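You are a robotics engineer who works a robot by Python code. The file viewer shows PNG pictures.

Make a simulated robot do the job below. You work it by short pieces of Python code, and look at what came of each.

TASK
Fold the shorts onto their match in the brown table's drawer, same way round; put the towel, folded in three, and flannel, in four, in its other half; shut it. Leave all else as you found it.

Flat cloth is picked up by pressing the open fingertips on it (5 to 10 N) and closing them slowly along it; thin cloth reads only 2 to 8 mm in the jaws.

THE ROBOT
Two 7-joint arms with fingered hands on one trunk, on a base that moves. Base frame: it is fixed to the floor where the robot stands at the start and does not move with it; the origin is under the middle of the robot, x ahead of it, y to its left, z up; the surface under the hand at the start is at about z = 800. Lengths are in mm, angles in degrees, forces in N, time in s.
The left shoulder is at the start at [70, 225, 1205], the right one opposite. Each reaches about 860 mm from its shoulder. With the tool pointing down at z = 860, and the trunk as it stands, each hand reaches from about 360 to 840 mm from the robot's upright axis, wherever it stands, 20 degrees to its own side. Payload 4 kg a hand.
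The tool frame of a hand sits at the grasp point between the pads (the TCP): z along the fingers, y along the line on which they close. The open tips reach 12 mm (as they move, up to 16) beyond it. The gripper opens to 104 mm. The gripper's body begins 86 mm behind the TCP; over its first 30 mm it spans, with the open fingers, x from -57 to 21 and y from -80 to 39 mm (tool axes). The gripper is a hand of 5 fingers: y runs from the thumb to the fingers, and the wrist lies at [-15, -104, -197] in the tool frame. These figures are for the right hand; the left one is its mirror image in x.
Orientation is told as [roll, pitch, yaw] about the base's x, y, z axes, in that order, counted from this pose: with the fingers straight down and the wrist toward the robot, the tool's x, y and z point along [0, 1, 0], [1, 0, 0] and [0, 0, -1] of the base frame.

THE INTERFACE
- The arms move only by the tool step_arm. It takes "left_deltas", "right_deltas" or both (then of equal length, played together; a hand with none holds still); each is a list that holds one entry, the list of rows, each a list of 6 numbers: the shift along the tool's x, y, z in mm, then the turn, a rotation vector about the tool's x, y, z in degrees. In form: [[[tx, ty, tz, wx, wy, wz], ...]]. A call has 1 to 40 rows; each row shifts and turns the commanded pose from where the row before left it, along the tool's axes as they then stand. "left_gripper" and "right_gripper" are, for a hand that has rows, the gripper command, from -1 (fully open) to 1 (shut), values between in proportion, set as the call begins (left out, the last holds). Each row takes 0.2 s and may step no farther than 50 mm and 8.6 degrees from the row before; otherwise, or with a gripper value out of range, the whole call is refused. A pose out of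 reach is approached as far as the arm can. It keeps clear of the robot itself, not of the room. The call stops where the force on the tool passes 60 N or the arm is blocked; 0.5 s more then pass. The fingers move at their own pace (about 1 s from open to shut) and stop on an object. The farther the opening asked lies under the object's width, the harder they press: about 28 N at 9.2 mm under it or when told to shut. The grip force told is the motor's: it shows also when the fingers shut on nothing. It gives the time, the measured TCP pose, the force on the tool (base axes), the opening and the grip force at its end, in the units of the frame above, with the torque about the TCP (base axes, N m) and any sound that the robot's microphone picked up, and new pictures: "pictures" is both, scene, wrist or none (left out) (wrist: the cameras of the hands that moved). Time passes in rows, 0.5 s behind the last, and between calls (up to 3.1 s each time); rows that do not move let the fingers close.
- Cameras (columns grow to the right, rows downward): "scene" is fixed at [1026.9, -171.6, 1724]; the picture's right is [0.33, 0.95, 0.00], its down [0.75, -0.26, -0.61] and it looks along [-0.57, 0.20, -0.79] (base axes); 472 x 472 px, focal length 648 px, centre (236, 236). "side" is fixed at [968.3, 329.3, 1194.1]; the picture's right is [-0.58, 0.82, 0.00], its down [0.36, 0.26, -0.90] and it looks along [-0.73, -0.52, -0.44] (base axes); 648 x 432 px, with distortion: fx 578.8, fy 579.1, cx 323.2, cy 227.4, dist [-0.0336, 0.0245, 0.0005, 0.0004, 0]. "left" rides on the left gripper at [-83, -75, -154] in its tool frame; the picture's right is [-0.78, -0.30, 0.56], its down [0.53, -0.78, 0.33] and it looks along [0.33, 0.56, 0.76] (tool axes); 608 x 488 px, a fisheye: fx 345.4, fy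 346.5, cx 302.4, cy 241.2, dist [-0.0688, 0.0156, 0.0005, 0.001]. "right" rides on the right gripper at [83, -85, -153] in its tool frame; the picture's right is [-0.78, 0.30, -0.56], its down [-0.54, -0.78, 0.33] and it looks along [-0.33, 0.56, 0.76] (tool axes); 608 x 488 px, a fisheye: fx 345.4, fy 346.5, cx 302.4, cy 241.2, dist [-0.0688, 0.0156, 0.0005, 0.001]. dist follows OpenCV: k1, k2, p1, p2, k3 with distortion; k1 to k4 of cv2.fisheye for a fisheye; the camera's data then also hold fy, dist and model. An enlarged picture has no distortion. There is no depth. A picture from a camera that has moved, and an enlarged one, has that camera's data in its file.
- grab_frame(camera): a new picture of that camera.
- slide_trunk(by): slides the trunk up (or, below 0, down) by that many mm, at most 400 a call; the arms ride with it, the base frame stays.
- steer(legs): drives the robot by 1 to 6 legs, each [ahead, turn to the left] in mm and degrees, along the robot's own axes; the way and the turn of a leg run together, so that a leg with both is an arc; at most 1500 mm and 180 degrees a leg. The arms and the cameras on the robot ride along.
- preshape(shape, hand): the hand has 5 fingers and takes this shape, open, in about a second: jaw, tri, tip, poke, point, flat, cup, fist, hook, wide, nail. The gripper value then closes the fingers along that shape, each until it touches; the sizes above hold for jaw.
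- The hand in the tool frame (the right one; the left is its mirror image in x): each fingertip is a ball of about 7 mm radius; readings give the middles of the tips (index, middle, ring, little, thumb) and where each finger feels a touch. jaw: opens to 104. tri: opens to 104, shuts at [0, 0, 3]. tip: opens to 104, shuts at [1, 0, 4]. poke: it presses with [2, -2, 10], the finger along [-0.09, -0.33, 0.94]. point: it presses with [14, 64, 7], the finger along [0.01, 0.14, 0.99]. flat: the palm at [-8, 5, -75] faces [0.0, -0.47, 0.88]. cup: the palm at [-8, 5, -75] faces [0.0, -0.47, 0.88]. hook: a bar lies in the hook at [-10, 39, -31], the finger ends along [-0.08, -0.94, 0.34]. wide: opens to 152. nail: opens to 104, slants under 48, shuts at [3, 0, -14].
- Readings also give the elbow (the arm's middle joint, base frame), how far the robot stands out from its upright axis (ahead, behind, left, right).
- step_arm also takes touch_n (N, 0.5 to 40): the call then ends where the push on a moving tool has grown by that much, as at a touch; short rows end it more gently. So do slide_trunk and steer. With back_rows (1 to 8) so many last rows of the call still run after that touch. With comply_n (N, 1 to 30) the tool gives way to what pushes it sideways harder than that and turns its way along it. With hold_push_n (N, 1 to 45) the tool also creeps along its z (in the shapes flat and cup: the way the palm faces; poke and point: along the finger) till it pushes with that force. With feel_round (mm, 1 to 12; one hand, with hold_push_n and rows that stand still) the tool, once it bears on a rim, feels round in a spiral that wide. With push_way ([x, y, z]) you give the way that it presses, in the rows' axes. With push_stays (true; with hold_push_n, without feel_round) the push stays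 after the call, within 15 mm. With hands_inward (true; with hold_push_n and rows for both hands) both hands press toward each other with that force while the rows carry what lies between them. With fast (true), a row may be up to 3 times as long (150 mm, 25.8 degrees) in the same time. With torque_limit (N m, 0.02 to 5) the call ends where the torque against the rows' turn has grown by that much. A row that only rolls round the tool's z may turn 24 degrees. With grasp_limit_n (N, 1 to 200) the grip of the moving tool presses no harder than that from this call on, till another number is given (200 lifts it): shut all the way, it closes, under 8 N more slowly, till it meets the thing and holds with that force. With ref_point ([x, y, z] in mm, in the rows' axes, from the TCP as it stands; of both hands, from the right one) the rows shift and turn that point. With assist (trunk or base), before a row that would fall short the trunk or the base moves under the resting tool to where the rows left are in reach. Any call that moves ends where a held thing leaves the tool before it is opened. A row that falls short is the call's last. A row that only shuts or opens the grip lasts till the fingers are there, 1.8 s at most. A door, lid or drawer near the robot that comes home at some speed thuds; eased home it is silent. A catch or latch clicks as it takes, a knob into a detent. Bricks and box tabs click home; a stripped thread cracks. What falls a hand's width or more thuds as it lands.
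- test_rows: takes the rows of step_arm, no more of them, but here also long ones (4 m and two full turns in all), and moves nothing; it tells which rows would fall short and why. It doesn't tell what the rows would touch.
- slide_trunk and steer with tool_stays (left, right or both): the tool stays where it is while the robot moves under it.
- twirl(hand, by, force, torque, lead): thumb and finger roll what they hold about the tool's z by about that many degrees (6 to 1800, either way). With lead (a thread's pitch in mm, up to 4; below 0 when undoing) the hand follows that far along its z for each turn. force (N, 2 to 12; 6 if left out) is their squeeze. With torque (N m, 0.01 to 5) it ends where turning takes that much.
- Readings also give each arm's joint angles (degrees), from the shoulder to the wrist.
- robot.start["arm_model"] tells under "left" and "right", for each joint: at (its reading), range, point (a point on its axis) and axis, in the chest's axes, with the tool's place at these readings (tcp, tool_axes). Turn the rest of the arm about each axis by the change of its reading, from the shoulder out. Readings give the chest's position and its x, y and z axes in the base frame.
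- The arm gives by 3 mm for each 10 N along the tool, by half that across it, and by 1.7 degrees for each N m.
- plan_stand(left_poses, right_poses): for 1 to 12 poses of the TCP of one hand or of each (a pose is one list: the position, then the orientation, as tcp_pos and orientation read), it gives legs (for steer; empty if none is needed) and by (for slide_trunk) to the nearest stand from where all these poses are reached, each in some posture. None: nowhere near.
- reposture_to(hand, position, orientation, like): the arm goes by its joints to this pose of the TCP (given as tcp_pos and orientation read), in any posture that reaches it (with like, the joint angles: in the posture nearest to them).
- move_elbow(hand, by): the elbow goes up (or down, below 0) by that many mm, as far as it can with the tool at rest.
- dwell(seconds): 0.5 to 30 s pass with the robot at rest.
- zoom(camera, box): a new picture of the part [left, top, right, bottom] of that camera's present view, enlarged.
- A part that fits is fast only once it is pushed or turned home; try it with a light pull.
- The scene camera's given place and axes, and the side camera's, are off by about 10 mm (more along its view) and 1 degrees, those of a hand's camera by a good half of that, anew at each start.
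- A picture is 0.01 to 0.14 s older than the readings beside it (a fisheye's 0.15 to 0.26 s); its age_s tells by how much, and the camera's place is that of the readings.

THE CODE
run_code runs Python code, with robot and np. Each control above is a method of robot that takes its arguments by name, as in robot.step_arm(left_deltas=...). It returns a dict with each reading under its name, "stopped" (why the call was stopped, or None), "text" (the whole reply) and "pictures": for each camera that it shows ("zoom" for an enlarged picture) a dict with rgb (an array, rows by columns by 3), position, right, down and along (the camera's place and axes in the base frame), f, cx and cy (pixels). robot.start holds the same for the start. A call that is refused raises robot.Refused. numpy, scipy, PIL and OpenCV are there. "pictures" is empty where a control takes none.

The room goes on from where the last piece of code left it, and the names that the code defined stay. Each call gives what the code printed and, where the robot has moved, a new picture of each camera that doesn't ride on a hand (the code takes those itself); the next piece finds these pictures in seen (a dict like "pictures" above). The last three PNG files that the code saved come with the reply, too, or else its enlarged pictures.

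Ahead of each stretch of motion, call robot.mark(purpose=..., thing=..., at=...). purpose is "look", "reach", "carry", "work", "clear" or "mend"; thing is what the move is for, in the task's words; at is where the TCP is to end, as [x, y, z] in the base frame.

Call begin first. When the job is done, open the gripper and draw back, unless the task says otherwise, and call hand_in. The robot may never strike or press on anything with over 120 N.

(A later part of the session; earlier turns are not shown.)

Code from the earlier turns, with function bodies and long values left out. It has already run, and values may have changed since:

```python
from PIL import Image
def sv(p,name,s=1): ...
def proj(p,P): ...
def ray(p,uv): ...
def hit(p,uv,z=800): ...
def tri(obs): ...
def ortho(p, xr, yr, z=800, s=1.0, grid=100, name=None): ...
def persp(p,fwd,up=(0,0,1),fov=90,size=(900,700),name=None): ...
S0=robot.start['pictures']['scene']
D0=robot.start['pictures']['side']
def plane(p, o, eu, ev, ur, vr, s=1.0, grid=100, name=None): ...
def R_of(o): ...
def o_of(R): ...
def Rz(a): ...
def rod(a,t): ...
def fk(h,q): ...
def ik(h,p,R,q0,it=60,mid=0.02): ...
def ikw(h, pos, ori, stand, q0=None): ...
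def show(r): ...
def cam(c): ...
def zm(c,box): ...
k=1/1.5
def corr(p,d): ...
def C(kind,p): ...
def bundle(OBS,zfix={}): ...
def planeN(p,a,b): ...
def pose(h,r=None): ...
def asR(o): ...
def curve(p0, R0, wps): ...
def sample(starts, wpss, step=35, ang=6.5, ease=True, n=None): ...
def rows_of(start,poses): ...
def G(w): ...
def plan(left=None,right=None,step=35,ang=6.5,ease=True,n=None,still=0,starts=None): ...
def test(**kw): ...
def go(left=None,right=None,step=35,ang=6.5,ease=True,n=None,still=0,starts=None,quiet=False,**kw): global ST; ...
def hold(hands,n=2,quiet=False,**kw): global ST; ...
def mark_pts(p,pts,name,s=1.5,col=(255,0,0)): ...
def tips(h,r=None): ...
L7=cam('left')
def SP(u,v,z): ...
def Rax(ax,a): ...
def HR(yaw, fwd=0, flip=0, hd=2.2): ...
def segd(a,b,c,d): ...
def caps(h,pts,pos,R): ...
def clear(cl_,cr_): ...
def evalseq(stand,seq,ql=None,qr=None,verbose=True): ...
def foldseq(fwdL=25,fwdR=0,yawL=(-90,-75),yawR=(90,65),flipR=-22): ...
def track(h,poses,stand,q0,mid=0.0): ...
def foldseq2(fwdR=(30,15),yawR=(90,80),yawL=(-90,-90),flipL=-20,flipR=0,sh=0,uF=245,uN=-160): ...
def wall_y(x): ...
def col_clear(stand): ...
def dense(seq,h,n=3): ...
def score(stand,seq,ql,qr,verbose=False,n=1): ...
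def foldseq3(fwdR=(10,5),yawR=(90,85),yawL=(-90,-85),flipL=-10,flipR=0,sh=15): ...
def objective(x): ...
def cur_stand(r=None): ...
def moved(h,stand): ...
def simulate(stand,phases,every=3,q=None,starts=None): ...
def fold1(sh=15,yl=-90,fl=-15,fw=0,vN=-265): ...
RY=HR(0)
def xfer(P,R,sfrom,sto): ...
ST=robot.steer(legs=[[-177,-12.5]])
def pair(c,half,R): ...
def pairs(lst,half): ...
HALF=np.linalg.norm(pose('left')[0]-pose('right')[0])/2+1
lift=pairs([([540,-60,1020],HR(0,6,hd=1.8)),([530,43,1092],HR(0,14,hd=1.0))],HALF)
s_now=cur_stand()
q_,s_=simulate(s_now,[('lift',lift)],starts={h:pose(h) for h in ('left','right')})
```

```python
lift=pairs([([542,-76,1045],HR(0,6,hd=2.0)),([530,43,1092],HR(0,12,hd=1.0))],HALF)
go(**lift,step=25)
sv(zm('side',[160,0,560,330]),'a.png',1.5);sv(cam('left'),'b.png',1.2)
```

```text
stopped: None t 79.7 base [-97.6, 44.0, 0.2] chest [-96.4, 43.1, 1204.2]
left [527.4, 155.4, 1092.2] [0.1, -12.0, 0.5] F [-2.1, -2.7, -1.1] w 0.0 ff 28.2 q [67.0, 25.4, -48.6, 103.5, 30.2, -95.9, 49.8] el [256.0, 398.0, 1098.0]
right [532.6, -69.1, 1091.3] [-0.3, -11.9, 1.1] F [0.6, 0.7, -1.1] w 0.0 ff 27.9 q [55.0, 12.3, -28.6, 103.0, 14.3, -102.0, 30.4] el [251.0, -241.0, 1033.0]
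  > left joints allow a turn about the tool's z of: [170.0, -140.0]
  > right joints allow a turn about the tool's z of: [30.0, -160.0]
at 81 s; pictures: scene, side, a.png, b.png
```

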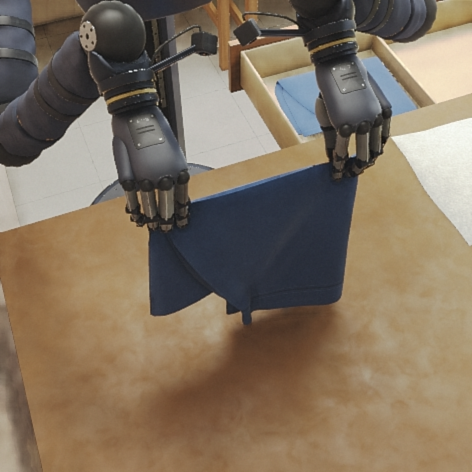

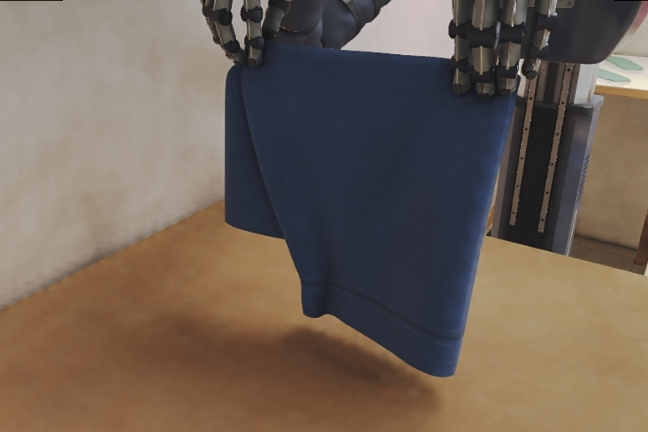

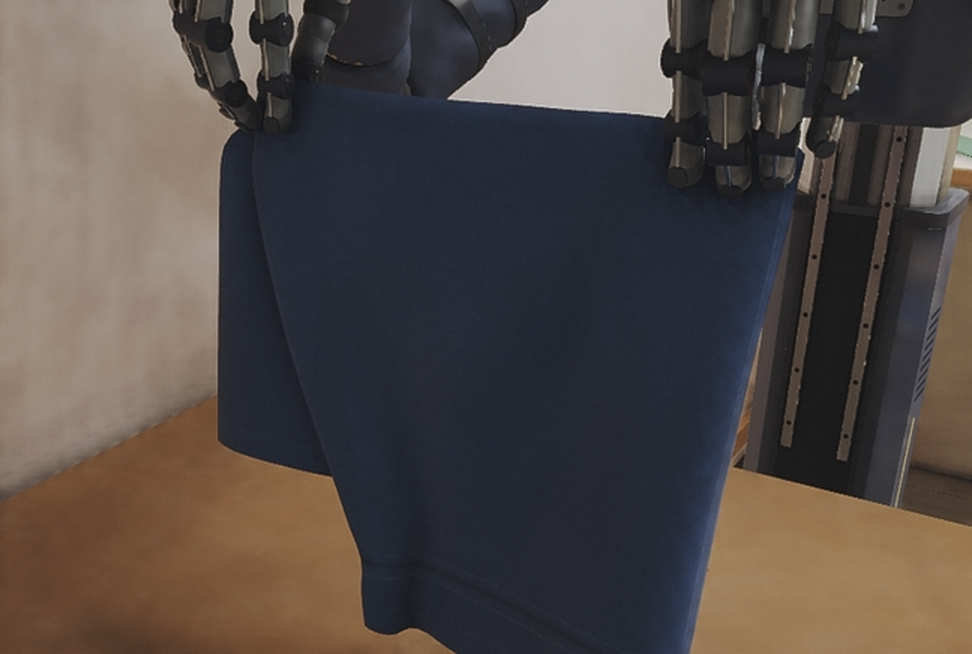

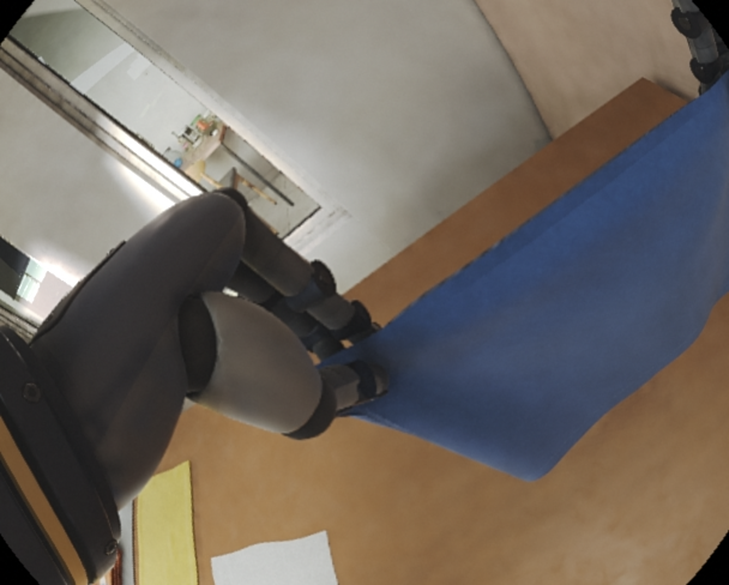

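```python
robot.mark(purpose='carry',thing='shorts',at=[120,597,1092])
ST=robot.steer(legs=[[-410,0],[0,89],[440,0],[0,-88.5]]);show(ST)
Sc=cam('scene');Lc=cam('left');Rc=cam('right')
sv(zm('scene',[230,0,450,220]),'a.png',2);sv(Lc,'b.png',1.2);sv(Rc,'c.png',1.2)
```

```text
stopped: None t 94.4 base [-501.9, 470.5, -0.8] chest [-499.8, 473.4, 1204.2]
left [125.6, 574.9, 1092.4] [0.0, -11.9, -0.5] F [1.3, -1.0, -1.7] w 0.0 ff 28.0 q [66.9, 25.4, -48.5, 103.5, 30.2, -96.0, 49.8] el [-141.0, 823.0, 1097.0]
right [127.1, 350.6, 1091.7] [-0.3, -11.9, -0.2] F [0.7, 0.4, -0.5] w 0.0 ff 28.1 q [55.1, 12.1, -28.7, 102.9, 14.0, -102.2, 30.6] el [-157.0, 185.0, 1033.0]
at 95 s; pictures: scene, side, a.png, b.png, c.png
```

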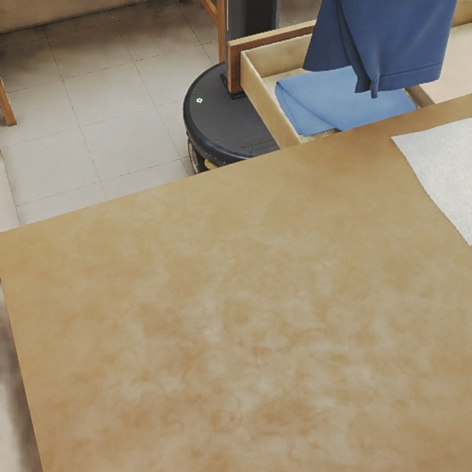

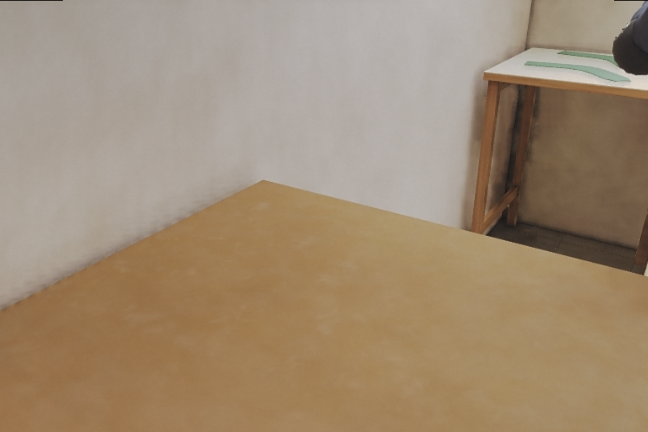

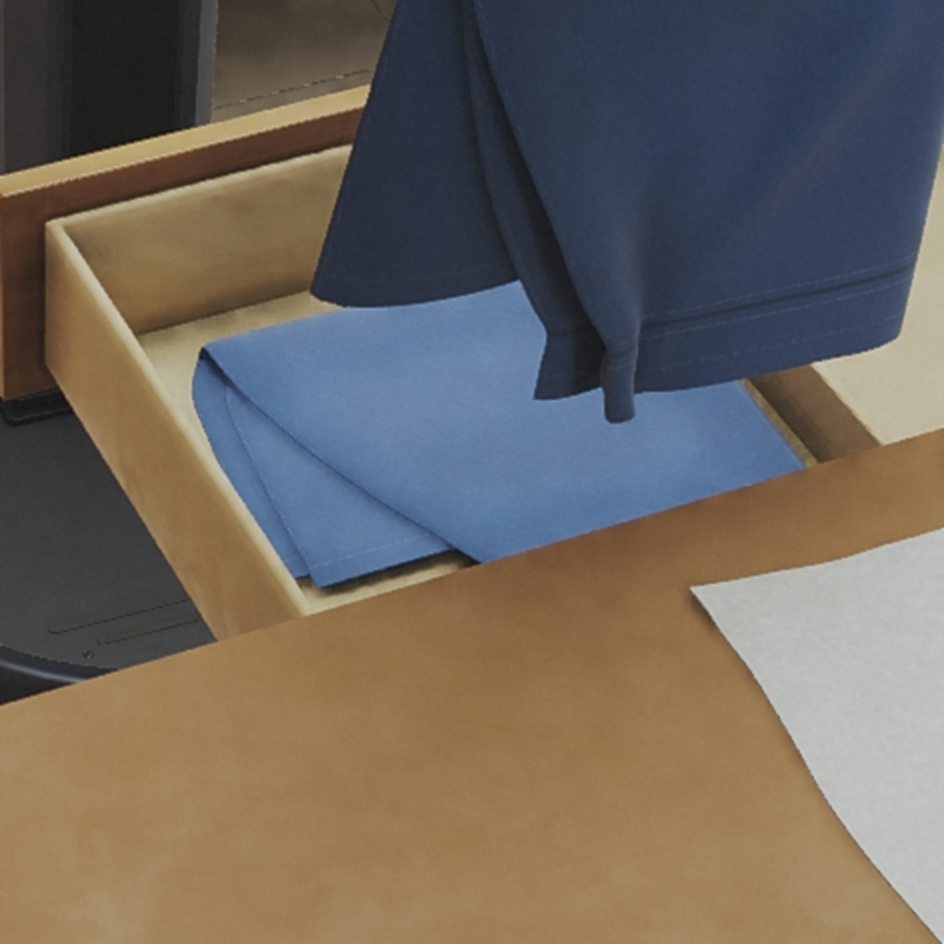

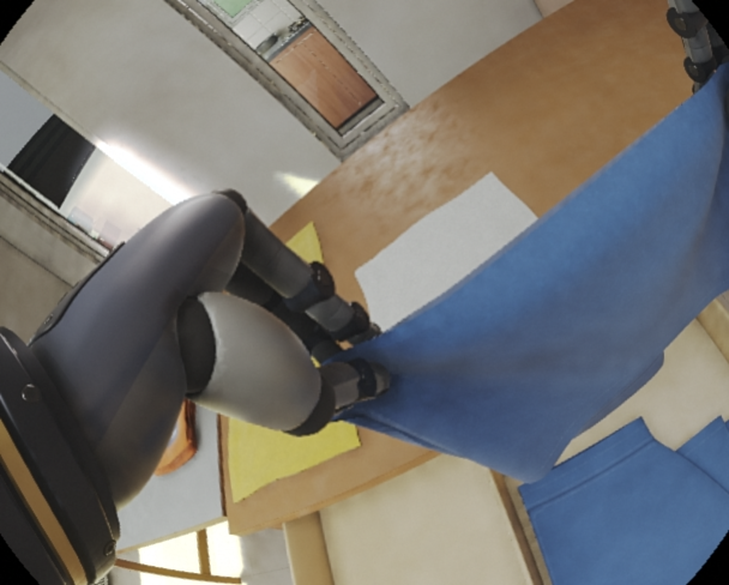

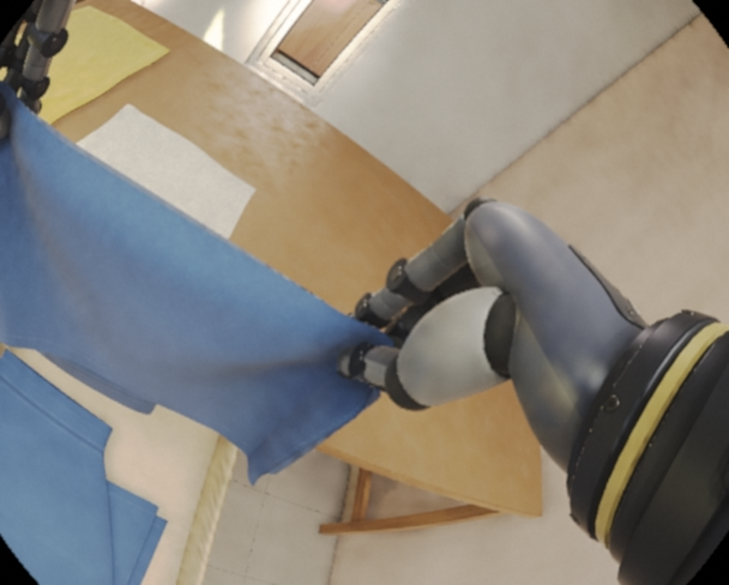

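```python
cl=C('left',Lc);cr=C('right',Rc);cs=C('scene',Sc);k2=1/1.2
print('match waist centre',hit(cl,(520*k2,486*k2),672),'side',hit(cl,(640*k2,417*k2),670),hit(cr,(112*k2,429*k2),670))
print('waist tip centre (earlier pose)',tri([(C('side',D0),(455,374)),(C('scene',S0),(340,300))]))
print('waist tip outer',tri([(C('side',D0),(303,313)),(C('scene',S0),(227,313))]))
print('hem outer',tri([(C('side',D0),(226,222)),(C('scene',S0),(151,313))]))
print('hem outer now',tri([(cr,(253*k2,486*k2)),(cs,(304,68))]))
print('waist outer now',tri([(cr,(152*k2,413*k2)),(cs,(355,93))]))
# drawer front, from the earlier left picture and the scene camera
c7=C('left',L7)
print('match fold corners',hit(c7,(584*k,663*k),668),hit(c7,(853*k,553*k),668), tri([(c7,(853*k,553*k)),(cs,(277,81))]))
print('panel top right corner',hit(cs,(228.5,42),778),'box corner',hit(cs,(241,51.5),743))
for uv in [(620,712),(800,635),(890,585)]: print('box front top',hit(c7,(uv[0]*k,uv[1]*k),743))
```

```text
match waist centre [131.6 631.2 672. ] side [130.7 446.6 670. ] [126.9 444.6 670. ]
waist tip centre (earlier pose) (array([565.3, 177.1, 829.2]), [8.94447817882774, 8.94435839151376])
waist tip outer (array([534.7,  -8.8, 816.1]), [7.290040849993554, 7.289908155590948])
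hem outer (array([ 536.8, -125.3,  896.6]), [3.0084640253692045, 3.0081984013505423])
hem outer now (array([ 95.4, 309.3, 892.3]), [0.2761311551896964, 0.26684014077719714])
waist outer now (array([132.1, 412.5, 827.7]), [1.1249959393517144, 1.1226807545241326])
match fold corners [-133.2  628.7  668. ] [-135.8  356.   668. ] (array([-135.6,  356.2,  666. ]), [0.5727144061972701, 0.5661669802639203])
panel top right corner [-180.1  246.5  778. ] box corner [-180.   277.8  743. ]
box front top [-189.6  578.   743. ]
box front top [-180.2  428.5  743. ]
box front top [-179.8  349.5  743. ]
at 95 s; pictures: none, as the robot has not moved
```

```python
HD=0.7
def HH(f): return HR(0,f,hd=HD)
def cy(x): return 480+(x+112)*np.tan(np.radians(HD))
lay1=pairs([([150,cy(150),1010],HH(10)),([160,cy(160),938],HH(10)),([128,cy(128),912],HH(10)),([86,cy(86),874],HH(10)),([48,cy(48),852],HH(10)),([5,cy(5),828],HH(9)),([-30,cy(-30),804],HH(8))],HALF)
lay2=pairs([([-76,cy(-76),764],HH(4)),([-102,cy(-102),730],HH(1)),([-112,cy(-112),714],HH(0))],HALF)
t=test(left=lay1['left']+lay2['left'],right=lay1['right']+lay2['right'],step=25)
robot.mark(purpose='carry',thing='shorts, onto their match',at=lay2['left'][-1][0].round().tolist())
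if 'every row' in t['text']:
    go(**lay1,step=20)
    sv(zm('scene',[230,0,450,220]),'a.png',2);sv(cam('left'),'b.png',1.3);sv(cam('right'),'c.png',1.3)
```

```text
23 rows: every row is in reach
left fingertips at the last pose, as now bent (base frame): [[-109.0, 586.0, 709.0], [-112.0, 606.0, 709.0], [-117.0, 620.0, 715.0], [-113.0, 636.0, 726.0], [-126.0, 591.0, 711.0]]
right fingertips at the last pose, as now bent (base frame): [[-104.0, 376.0, 709.0], [-111.0, 356.0, 711.0], [-112.0, 341.0, 715.0], [-110.0, 326.0, 727.0], [-122.0, 371.0, 712.0]]
stopped: None t 99.6 base [-501.9, 470.5, -0.8] chest [-500.0, 473.8, 1204.0]
left [-31.5, 593.9, 803.6] [0.0, -7.9, 0.7] F [2.2, -0.5, -0.1] w 0.0 ff 27.8 q [26.1, 38.0, -61.5, 119.8, -0.7, -78.9, 69.0] el [-298.1, 886.0, 965.0]
right [-28.5, 368.6, 804.5] [-0.2, -8.1, 0.8] F [-0.1, 1.5, 1.0] w 0.0 ff 27.9 q [11.1, 23.3, -42.3, 117.8, -7.2, -77.5, 47.1] el [-360.0, 129.0, 904.0]
  > left joints allow a turn about the tool's z of: [260.0, -70.0]
  > right joints allow a turn about the tool's z of: [70.0, -250.0]
at 100 s; pictures: scene, side, a.png, b.png, c.png
```

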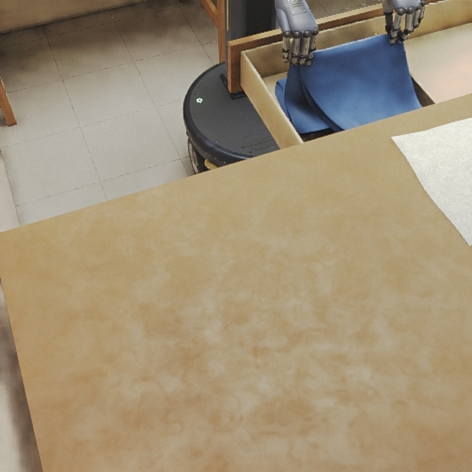

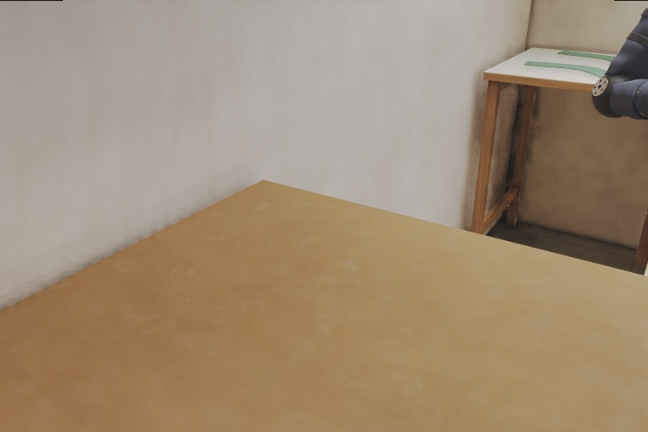

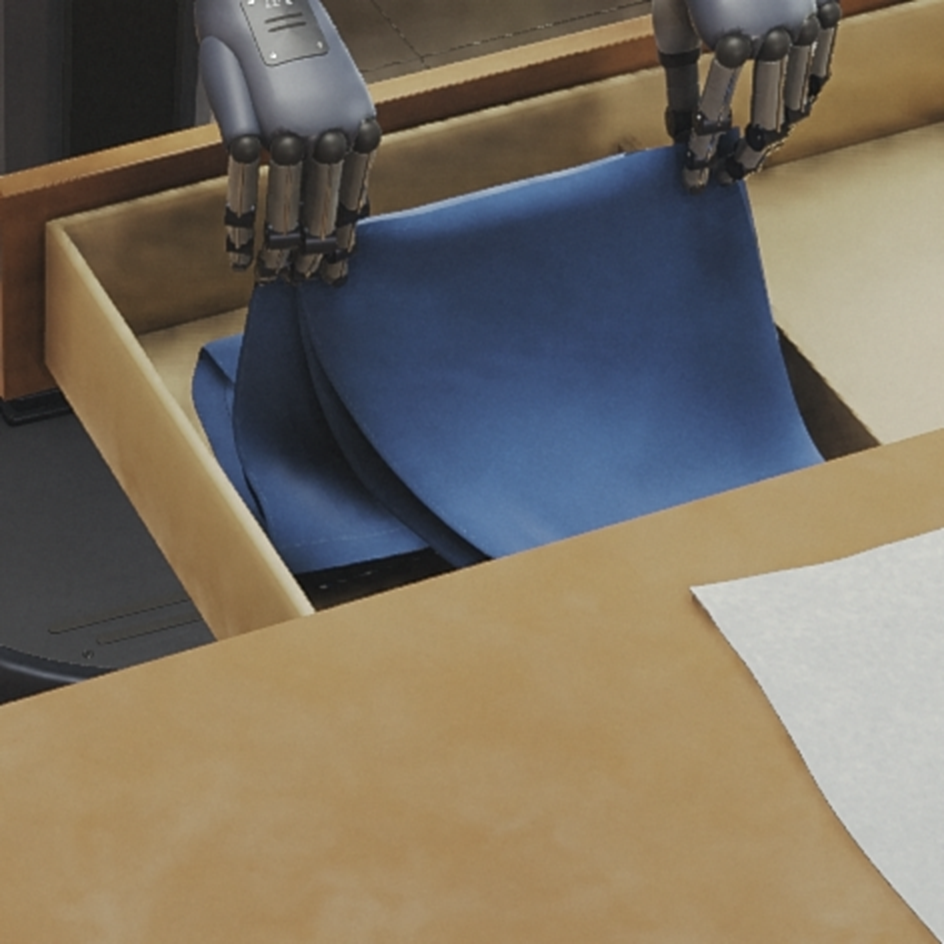

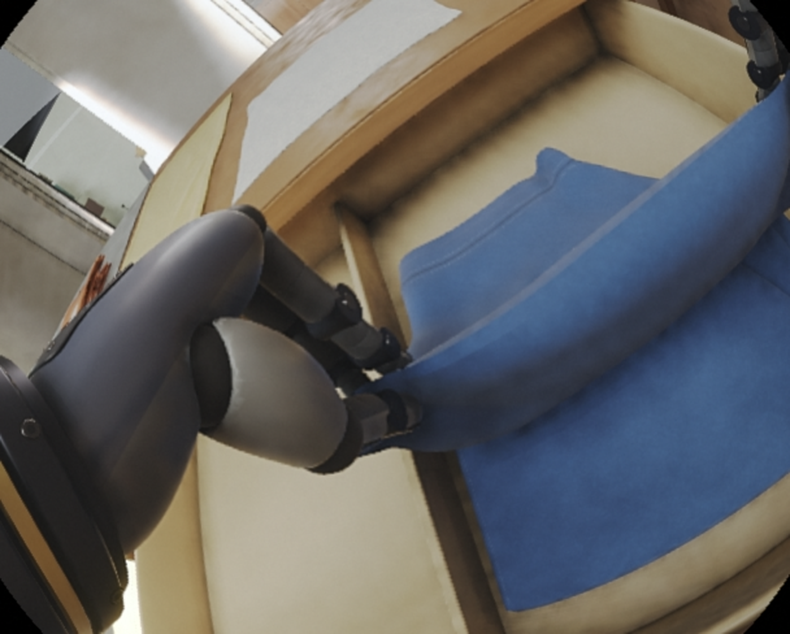

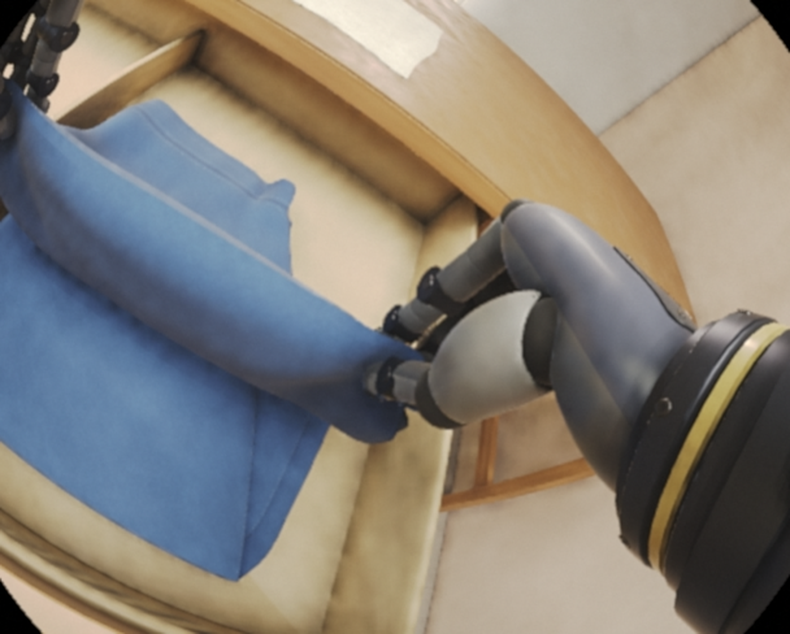

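```python
lay2=pairs([([-76,479,764],HH(4)),([-102,478,730],HH(1)),([-112,478,713],HH(0))],HALF)
go(**lay2,step=16)
Sd=zm('scene',[230,0,450,220]);Ld=cam('left');Rd=cam('right')
sv(Sd,'a.png',2);sv(Ld,'b.png',1.3);sv(Rd,'c.png',1.3)
```

```text
stopped: None t 102.3 base [-501.9, 470.5, -0.8] chest [-499.8, 473.8, 1204.4]
left [-112.4, 591.2, 713.1] [0.2, -0.4, 0.7] F [1.3, -1.0, 3.7] w 0.0 ff 27.9 q [16.7, 38.4, -67.7, 116.0, -6.6, -74.6, 75.4] el [-341.0, 887.0, 948.0]
right [-110.9, 365.6, 713.5] [0.3, 0.2, 0.6] F [1.6, -0.8, 1.2] w 0.0 ff 28.2 q [-0.1, 26.0, -45.4, 114.8, -10.4, -71.2, 52.5] el [-421.0, 116.0, 902.0]
  > left joints allow a turn about the tool's z of: [80.0, -80.0]
  > right joints allow a turn about the tool's z of: [70.0, -260.0]
at 102 s; pictures: scene, side, a.png, b.png, c.png
```

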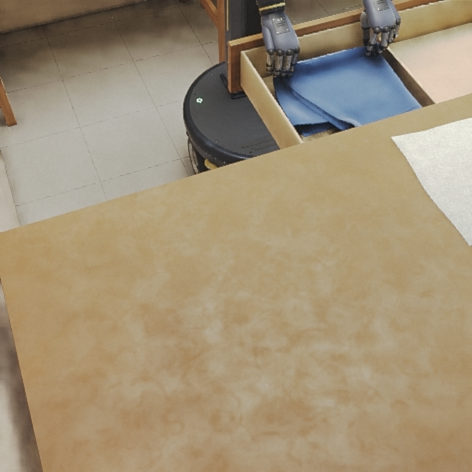

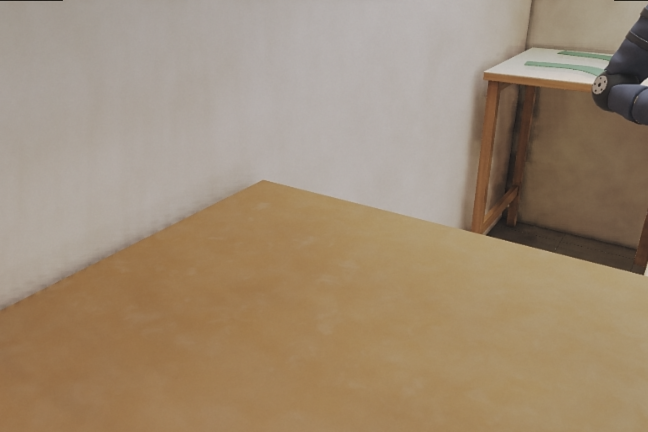

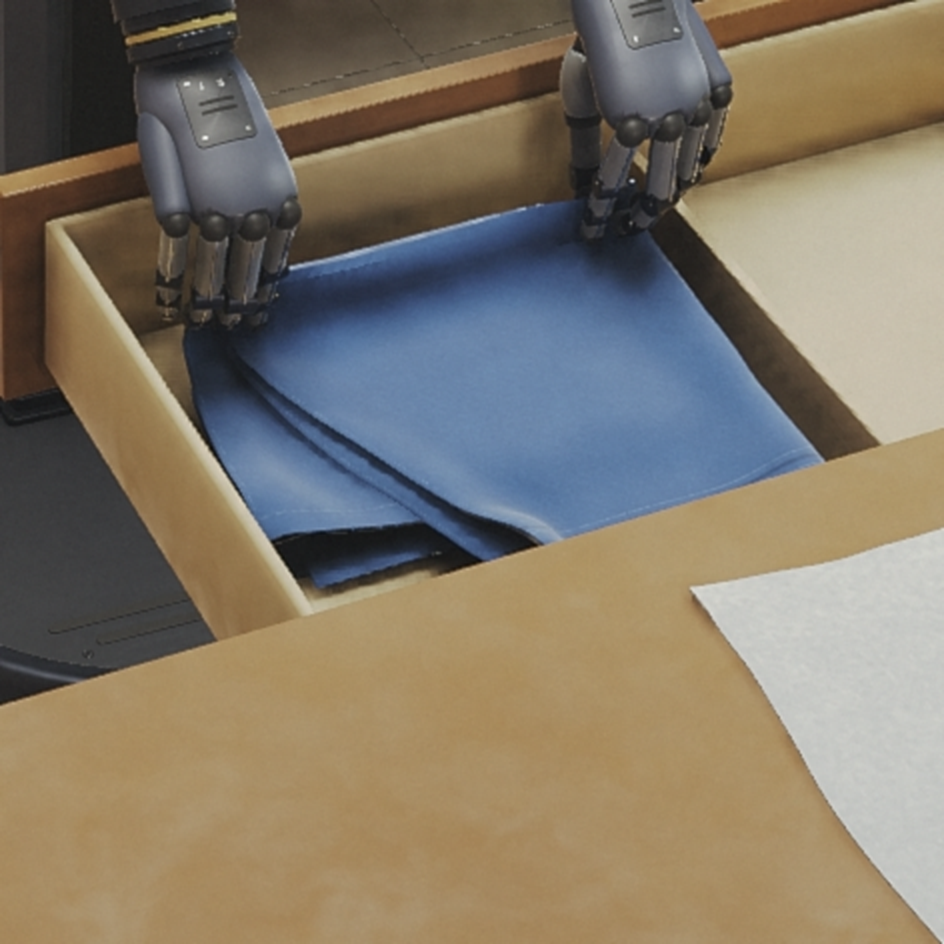

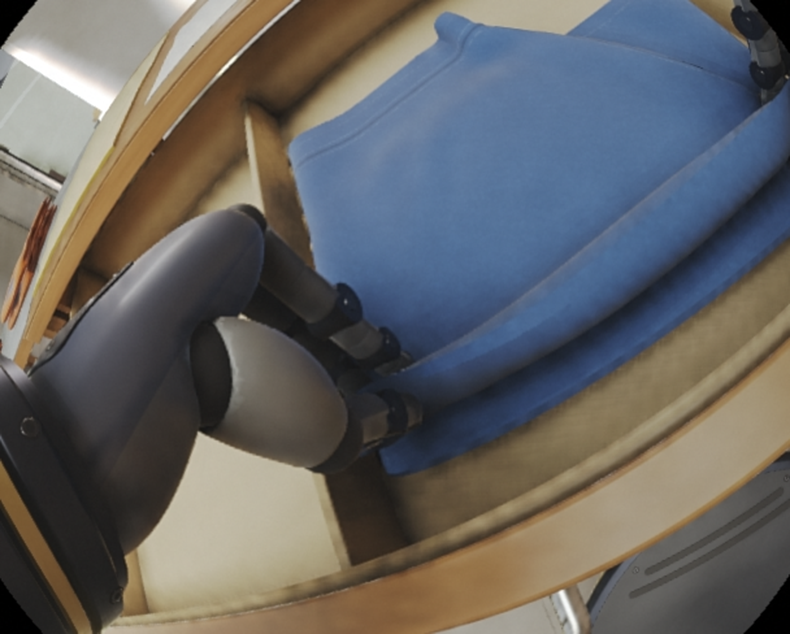

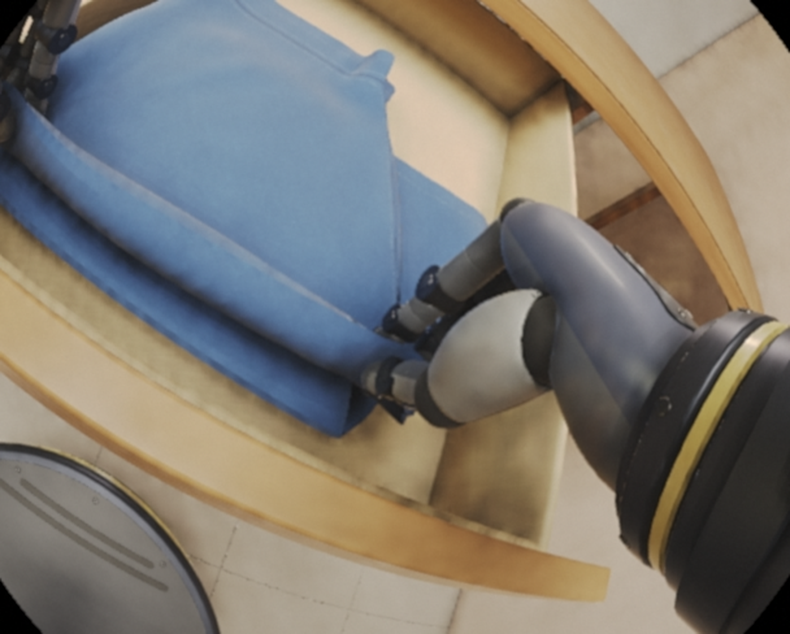

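```python
robot.mark(purpose='clear',thing='shorts',at=[-60,600,940])
hold(['left','right'],2,left_gripper=G(34),right_gripper=G(34),quiet=True)
pl,Rl=pose('left');pr,Rr=pose('right')
go(left=[(pl+[-2,0,60],Rl),([-60,597,940],HH(0))],right=[(pr+[-2,0,60],Rr),([-55,355,940],HH(0))],step=30)
Sd=zm('scene',[230,0,450,220]);Le=cam('left');Re=cam('right')
sv(Sd,'a.png',2);ortho(C('left',Le),(-220,260),(240,720),z=685,s=1.8,grid=50,name='b.png');ortho(C('right',Re),(-220,260),(240,720),z=685,s=1.8,grid=50,name='c.png')
```

```text
stopped: None t 106.0 base [-501.9, 470.5, -0.8] chest [-500.2, 473.8, 1204.2]
left [-60.2, 597.6, 939.6] [-0.2, 0.3, 0.8] F [-0.4, 1.0, 0.9] w 34.3 ff 0.2 q [38.8, 36.1, -50.0, 134.4, 24.6, -105.7, 63.4] el [-243.0, 878.0, 997.0]
right [-55.9, 355.3, 939.8] [-0.2, -0.1, 0.6] F [-0.5, -0.6, -0.2] w 36.7 ff 0.0 q [24.6, 18.2, -33.4, 132.5, 8.8, -111.3, 39.1] el [-287.0, 154.0, 923.0]
  > left joints allow a turn about the tool's z of: [250.0, -10.0]
  > right joints allow a turn about the tool's z of: [10.0, -250.0]
at 106 s; pictures: scene, side, a.png, b.png, c.png
```

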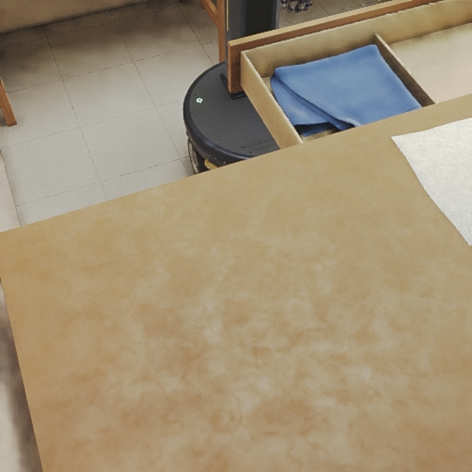

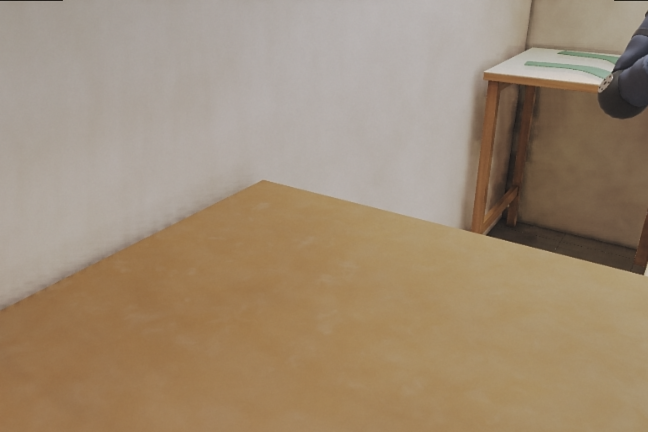

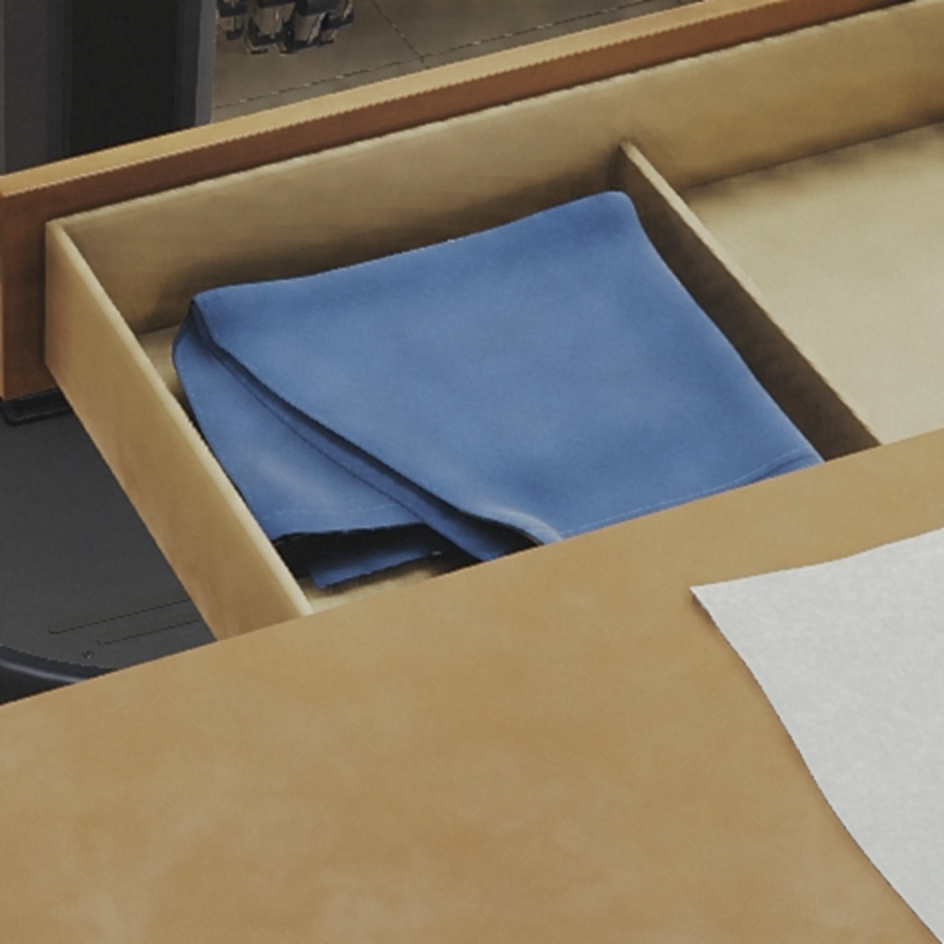

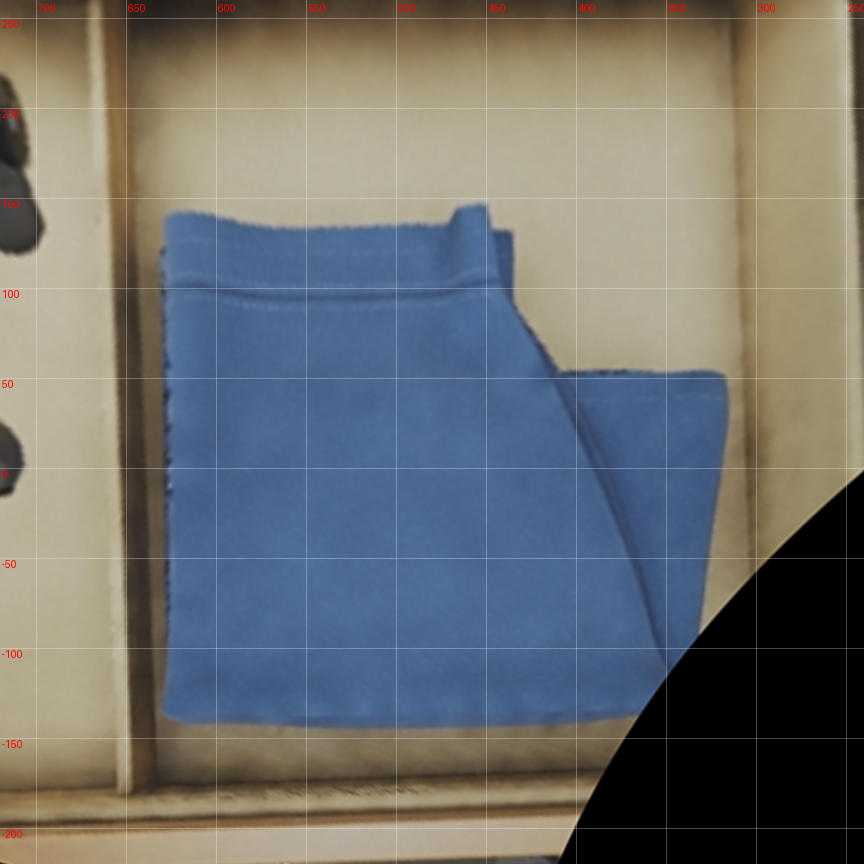

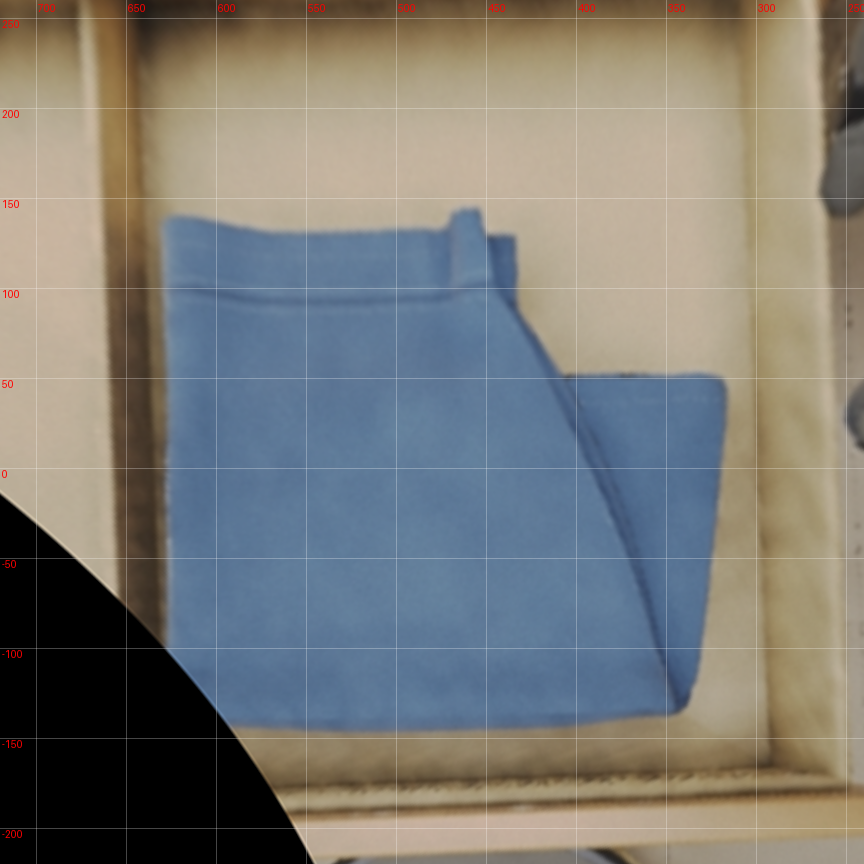

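```python
Zs=zm('scene',[280,85,360,165]);sv(Zs,'a.png',2)
cl=C('left',Le);cr=C('right',Re)
for nm,P in (('hem',[40,340,680]),('waist',[120,455,690])):
    print(nm,proj(cl,np.array(P)),proj(cr,np.array(P)))
uv=proj(cr,np.array([70,390,680.]));Zr=zm('right',[uv[0]-70,uv[1]-70,uv[0]+70,uv[1]+70]);sv(Zr,'b.png',1.5)
uv=proj(cl,np.array([70,390,680.]));Zl=zm('left',[min(uv[0]-70,468),uv[1]-70,min(uv[0]+70,608),uv[1]+70]);sv(Zl,'c.png',1.5)
```

```text
hem [543.8 166.2] [225.3 275. ]
waist [447.  164.8] [186.4 182.3]
at 106 s; pictures: a.png, b.png, c.png
```

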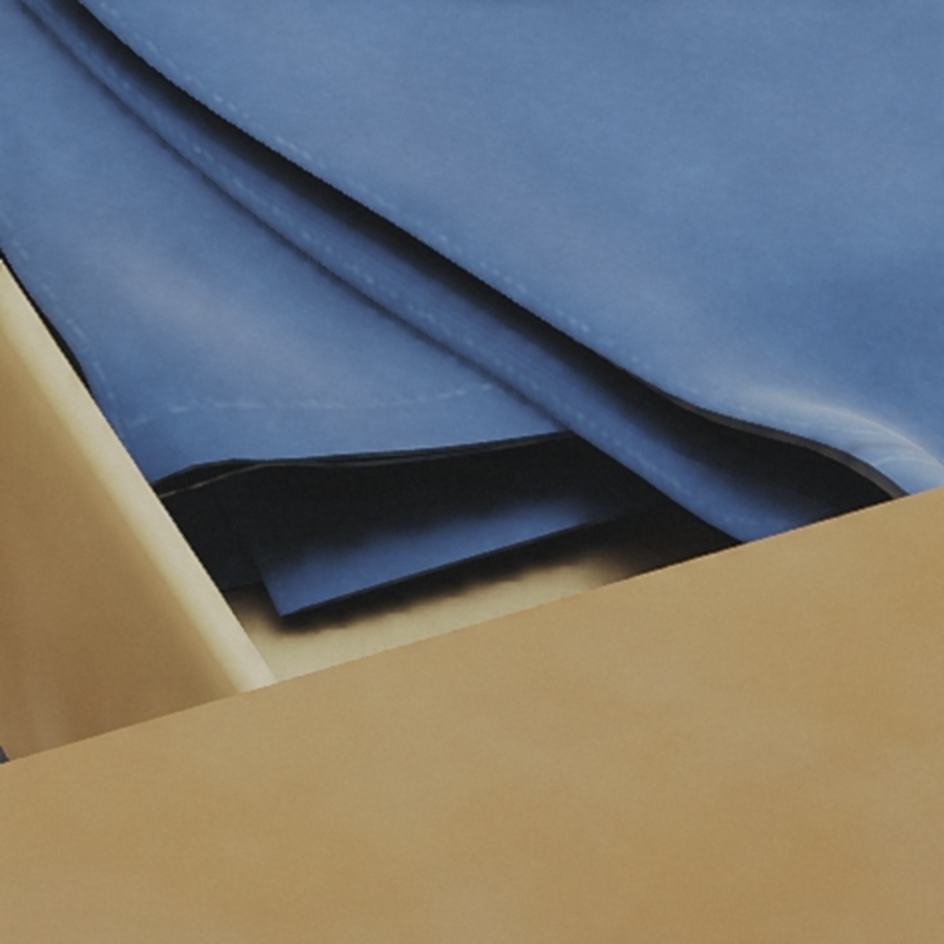

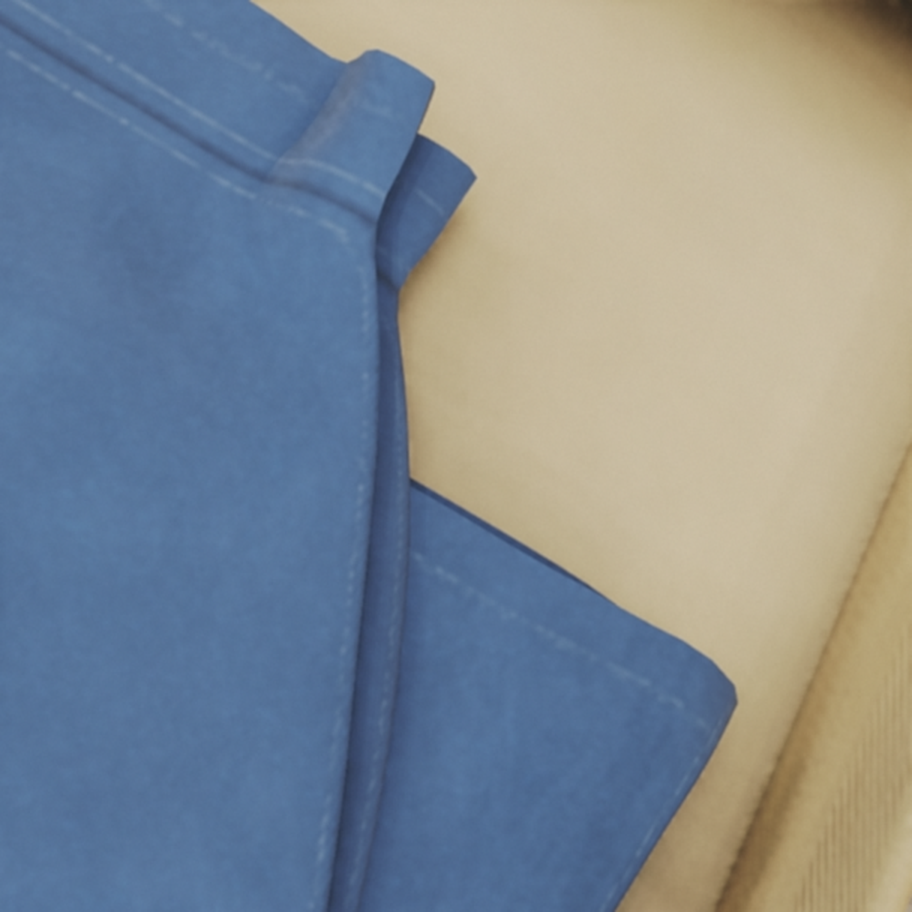

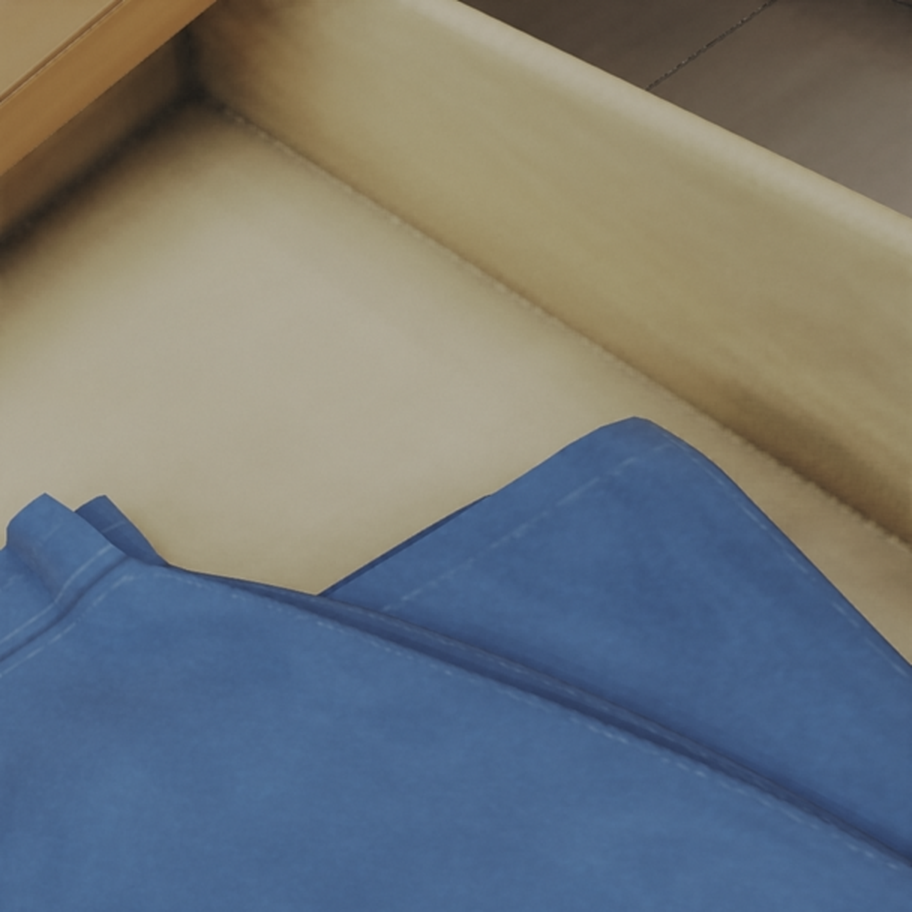

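```python
acc=np.mean([zm('scene',[290,112,335,148])['rgb'].astype(float) for i in range(4)],0)
im=np.clip((acc/90.)**0.55*255,0,255).astype(np.uint8);Image.fromarray(im).resize((944,944),Image.LANCZOS).save('a.png')
print('hem corner',tri([(C('right',Zr),(736/1.5,700/1.5)),(C('scene',Zs),(152/2,487/2))]))
print('hem crest',tri([(C('right',Zr),(700/1.5,655/1.5)),(C('scene',Zs),(235/2,460/2)),(C('left',Zl),(633/1.5,418/1.5))]))
print('hem inner',tri([(C('right',Zr),(410/1.5,485/1.5)),(C('scene',Zs),(570/2,432/2))]))
print('waist top corner',tri([(C('right',Zr),(435/1.5,83/1.5)),(C('left',Zl),(46/1.5,494/1.5))]))
print('waist low corner',tri([(C('right',Zr),(477/1.5,178/1.5)),(C('left',Zl),(105/1.5,495/1.5))]))
print('match hem corner',hit(C('scene',Zs),(280/2,613/2),664))
```

```text
hem corner (array([ 46.5, 318.7, 688.5]), [2.250895296918515, 2.250551943134285])
hem crest (array([ 48.1, 330.3, 695.5]), [1.0532813803509495, 6.666677926275824, 6.957079976177206])
hem inner (array([ 52.9, 406.4, 679.8]), [1.3024876158441125, 1.3029125103314612])
waist top corner (array([140.2, 451.3, 691. ]), [0.7270724377420987, 0.7309869680528712])
waist low corner (array([144.7, 430.9, 661.2]), [0.9859263431472836, 0.9890756101169994])
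match hem corner [ 65.3 342.  664. ]
at 106 s; pictures: a.png
```

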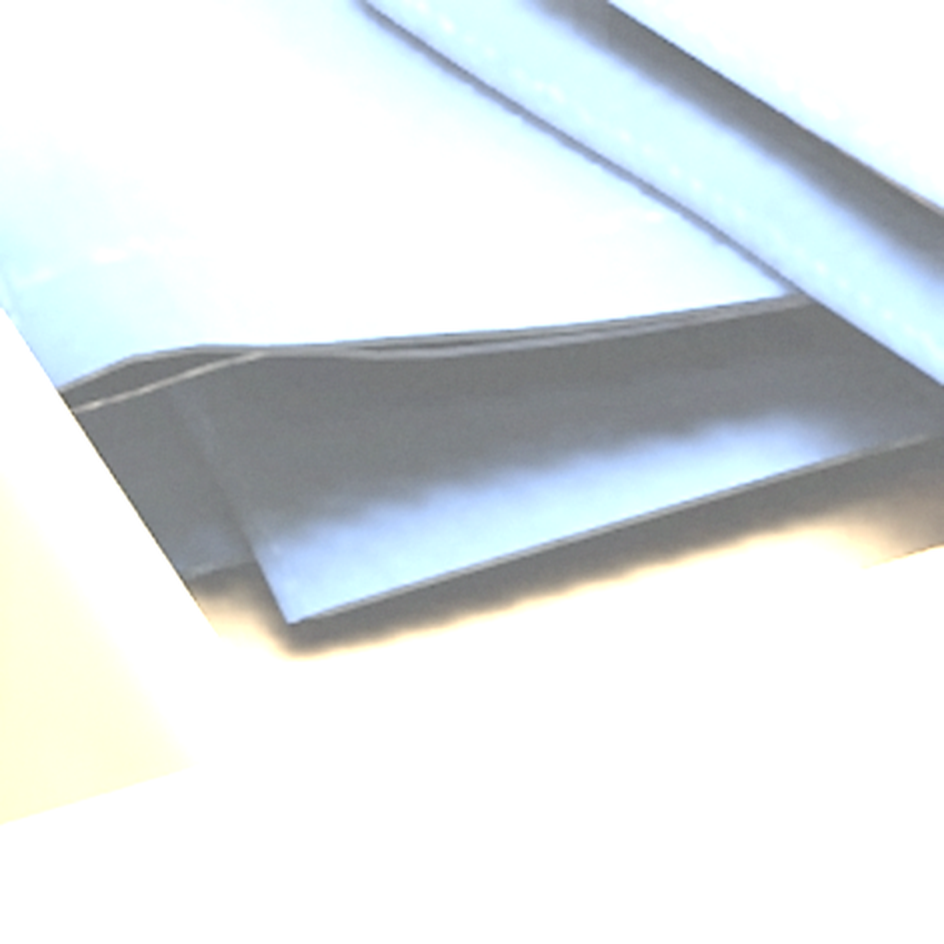

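```python
robot.mark(purpose='reach',thing='towel',at=[265,1040,815])
b=ST['robot x, y, heading'];tgt=np.array([-315,835.])
d=tgt-b[:2];a=np.degrees(np.arctan2(d[1],d[0]))
legs=[[0,float(a-b[2])],[float(np.linalg.norm(d)),0],[0,float(2.5-a)]];print(legs)
ST=robot.steer(legs=legs);show(ST)
Lf=cam('left');Rf=cam('right')
sv(Lf,'a.png',1.3)
ortho(C('left',Lf),(150,850),(650,1200),z=804,s=1.3,grid=50,name='b.png');ortho(C('right',Rf),(150,850),(400,1200),z=804,s=1.3,grid=50,name='c.png')
```

```text
[[0, 63.65319051106294], [409.6240471456723, 0], [0, -60.35319051106294]]
stopped: None t 114.4 base [-313.1, 852.4, 3.3] chest [-314.8, 853.4, 1204.2]
left [115.8, 1006.9, 939.7] [-0.2, 0.2, 4.8] F [0.3, 0.2, 0.7] w 34.3 ff 0.1 q [38.9, 35.9, -50.0, 134.4, 24.5, -105.7, 63.4] el [-86.0, 1274.0, 997.0]
right [136.1, 766.1, 940.2] [-0.2, -0.1, 4.5] F [2.0, 0.4, -0.2] w 36.7 ff 0.0 q [24.6, 18.2, -33.5, 132.6, 8.8, -111.4, 39.1] el [-80.0, 549.0, 923.0]
at 114 s; pictures: scene, side, a.png, b.png, c.png
```

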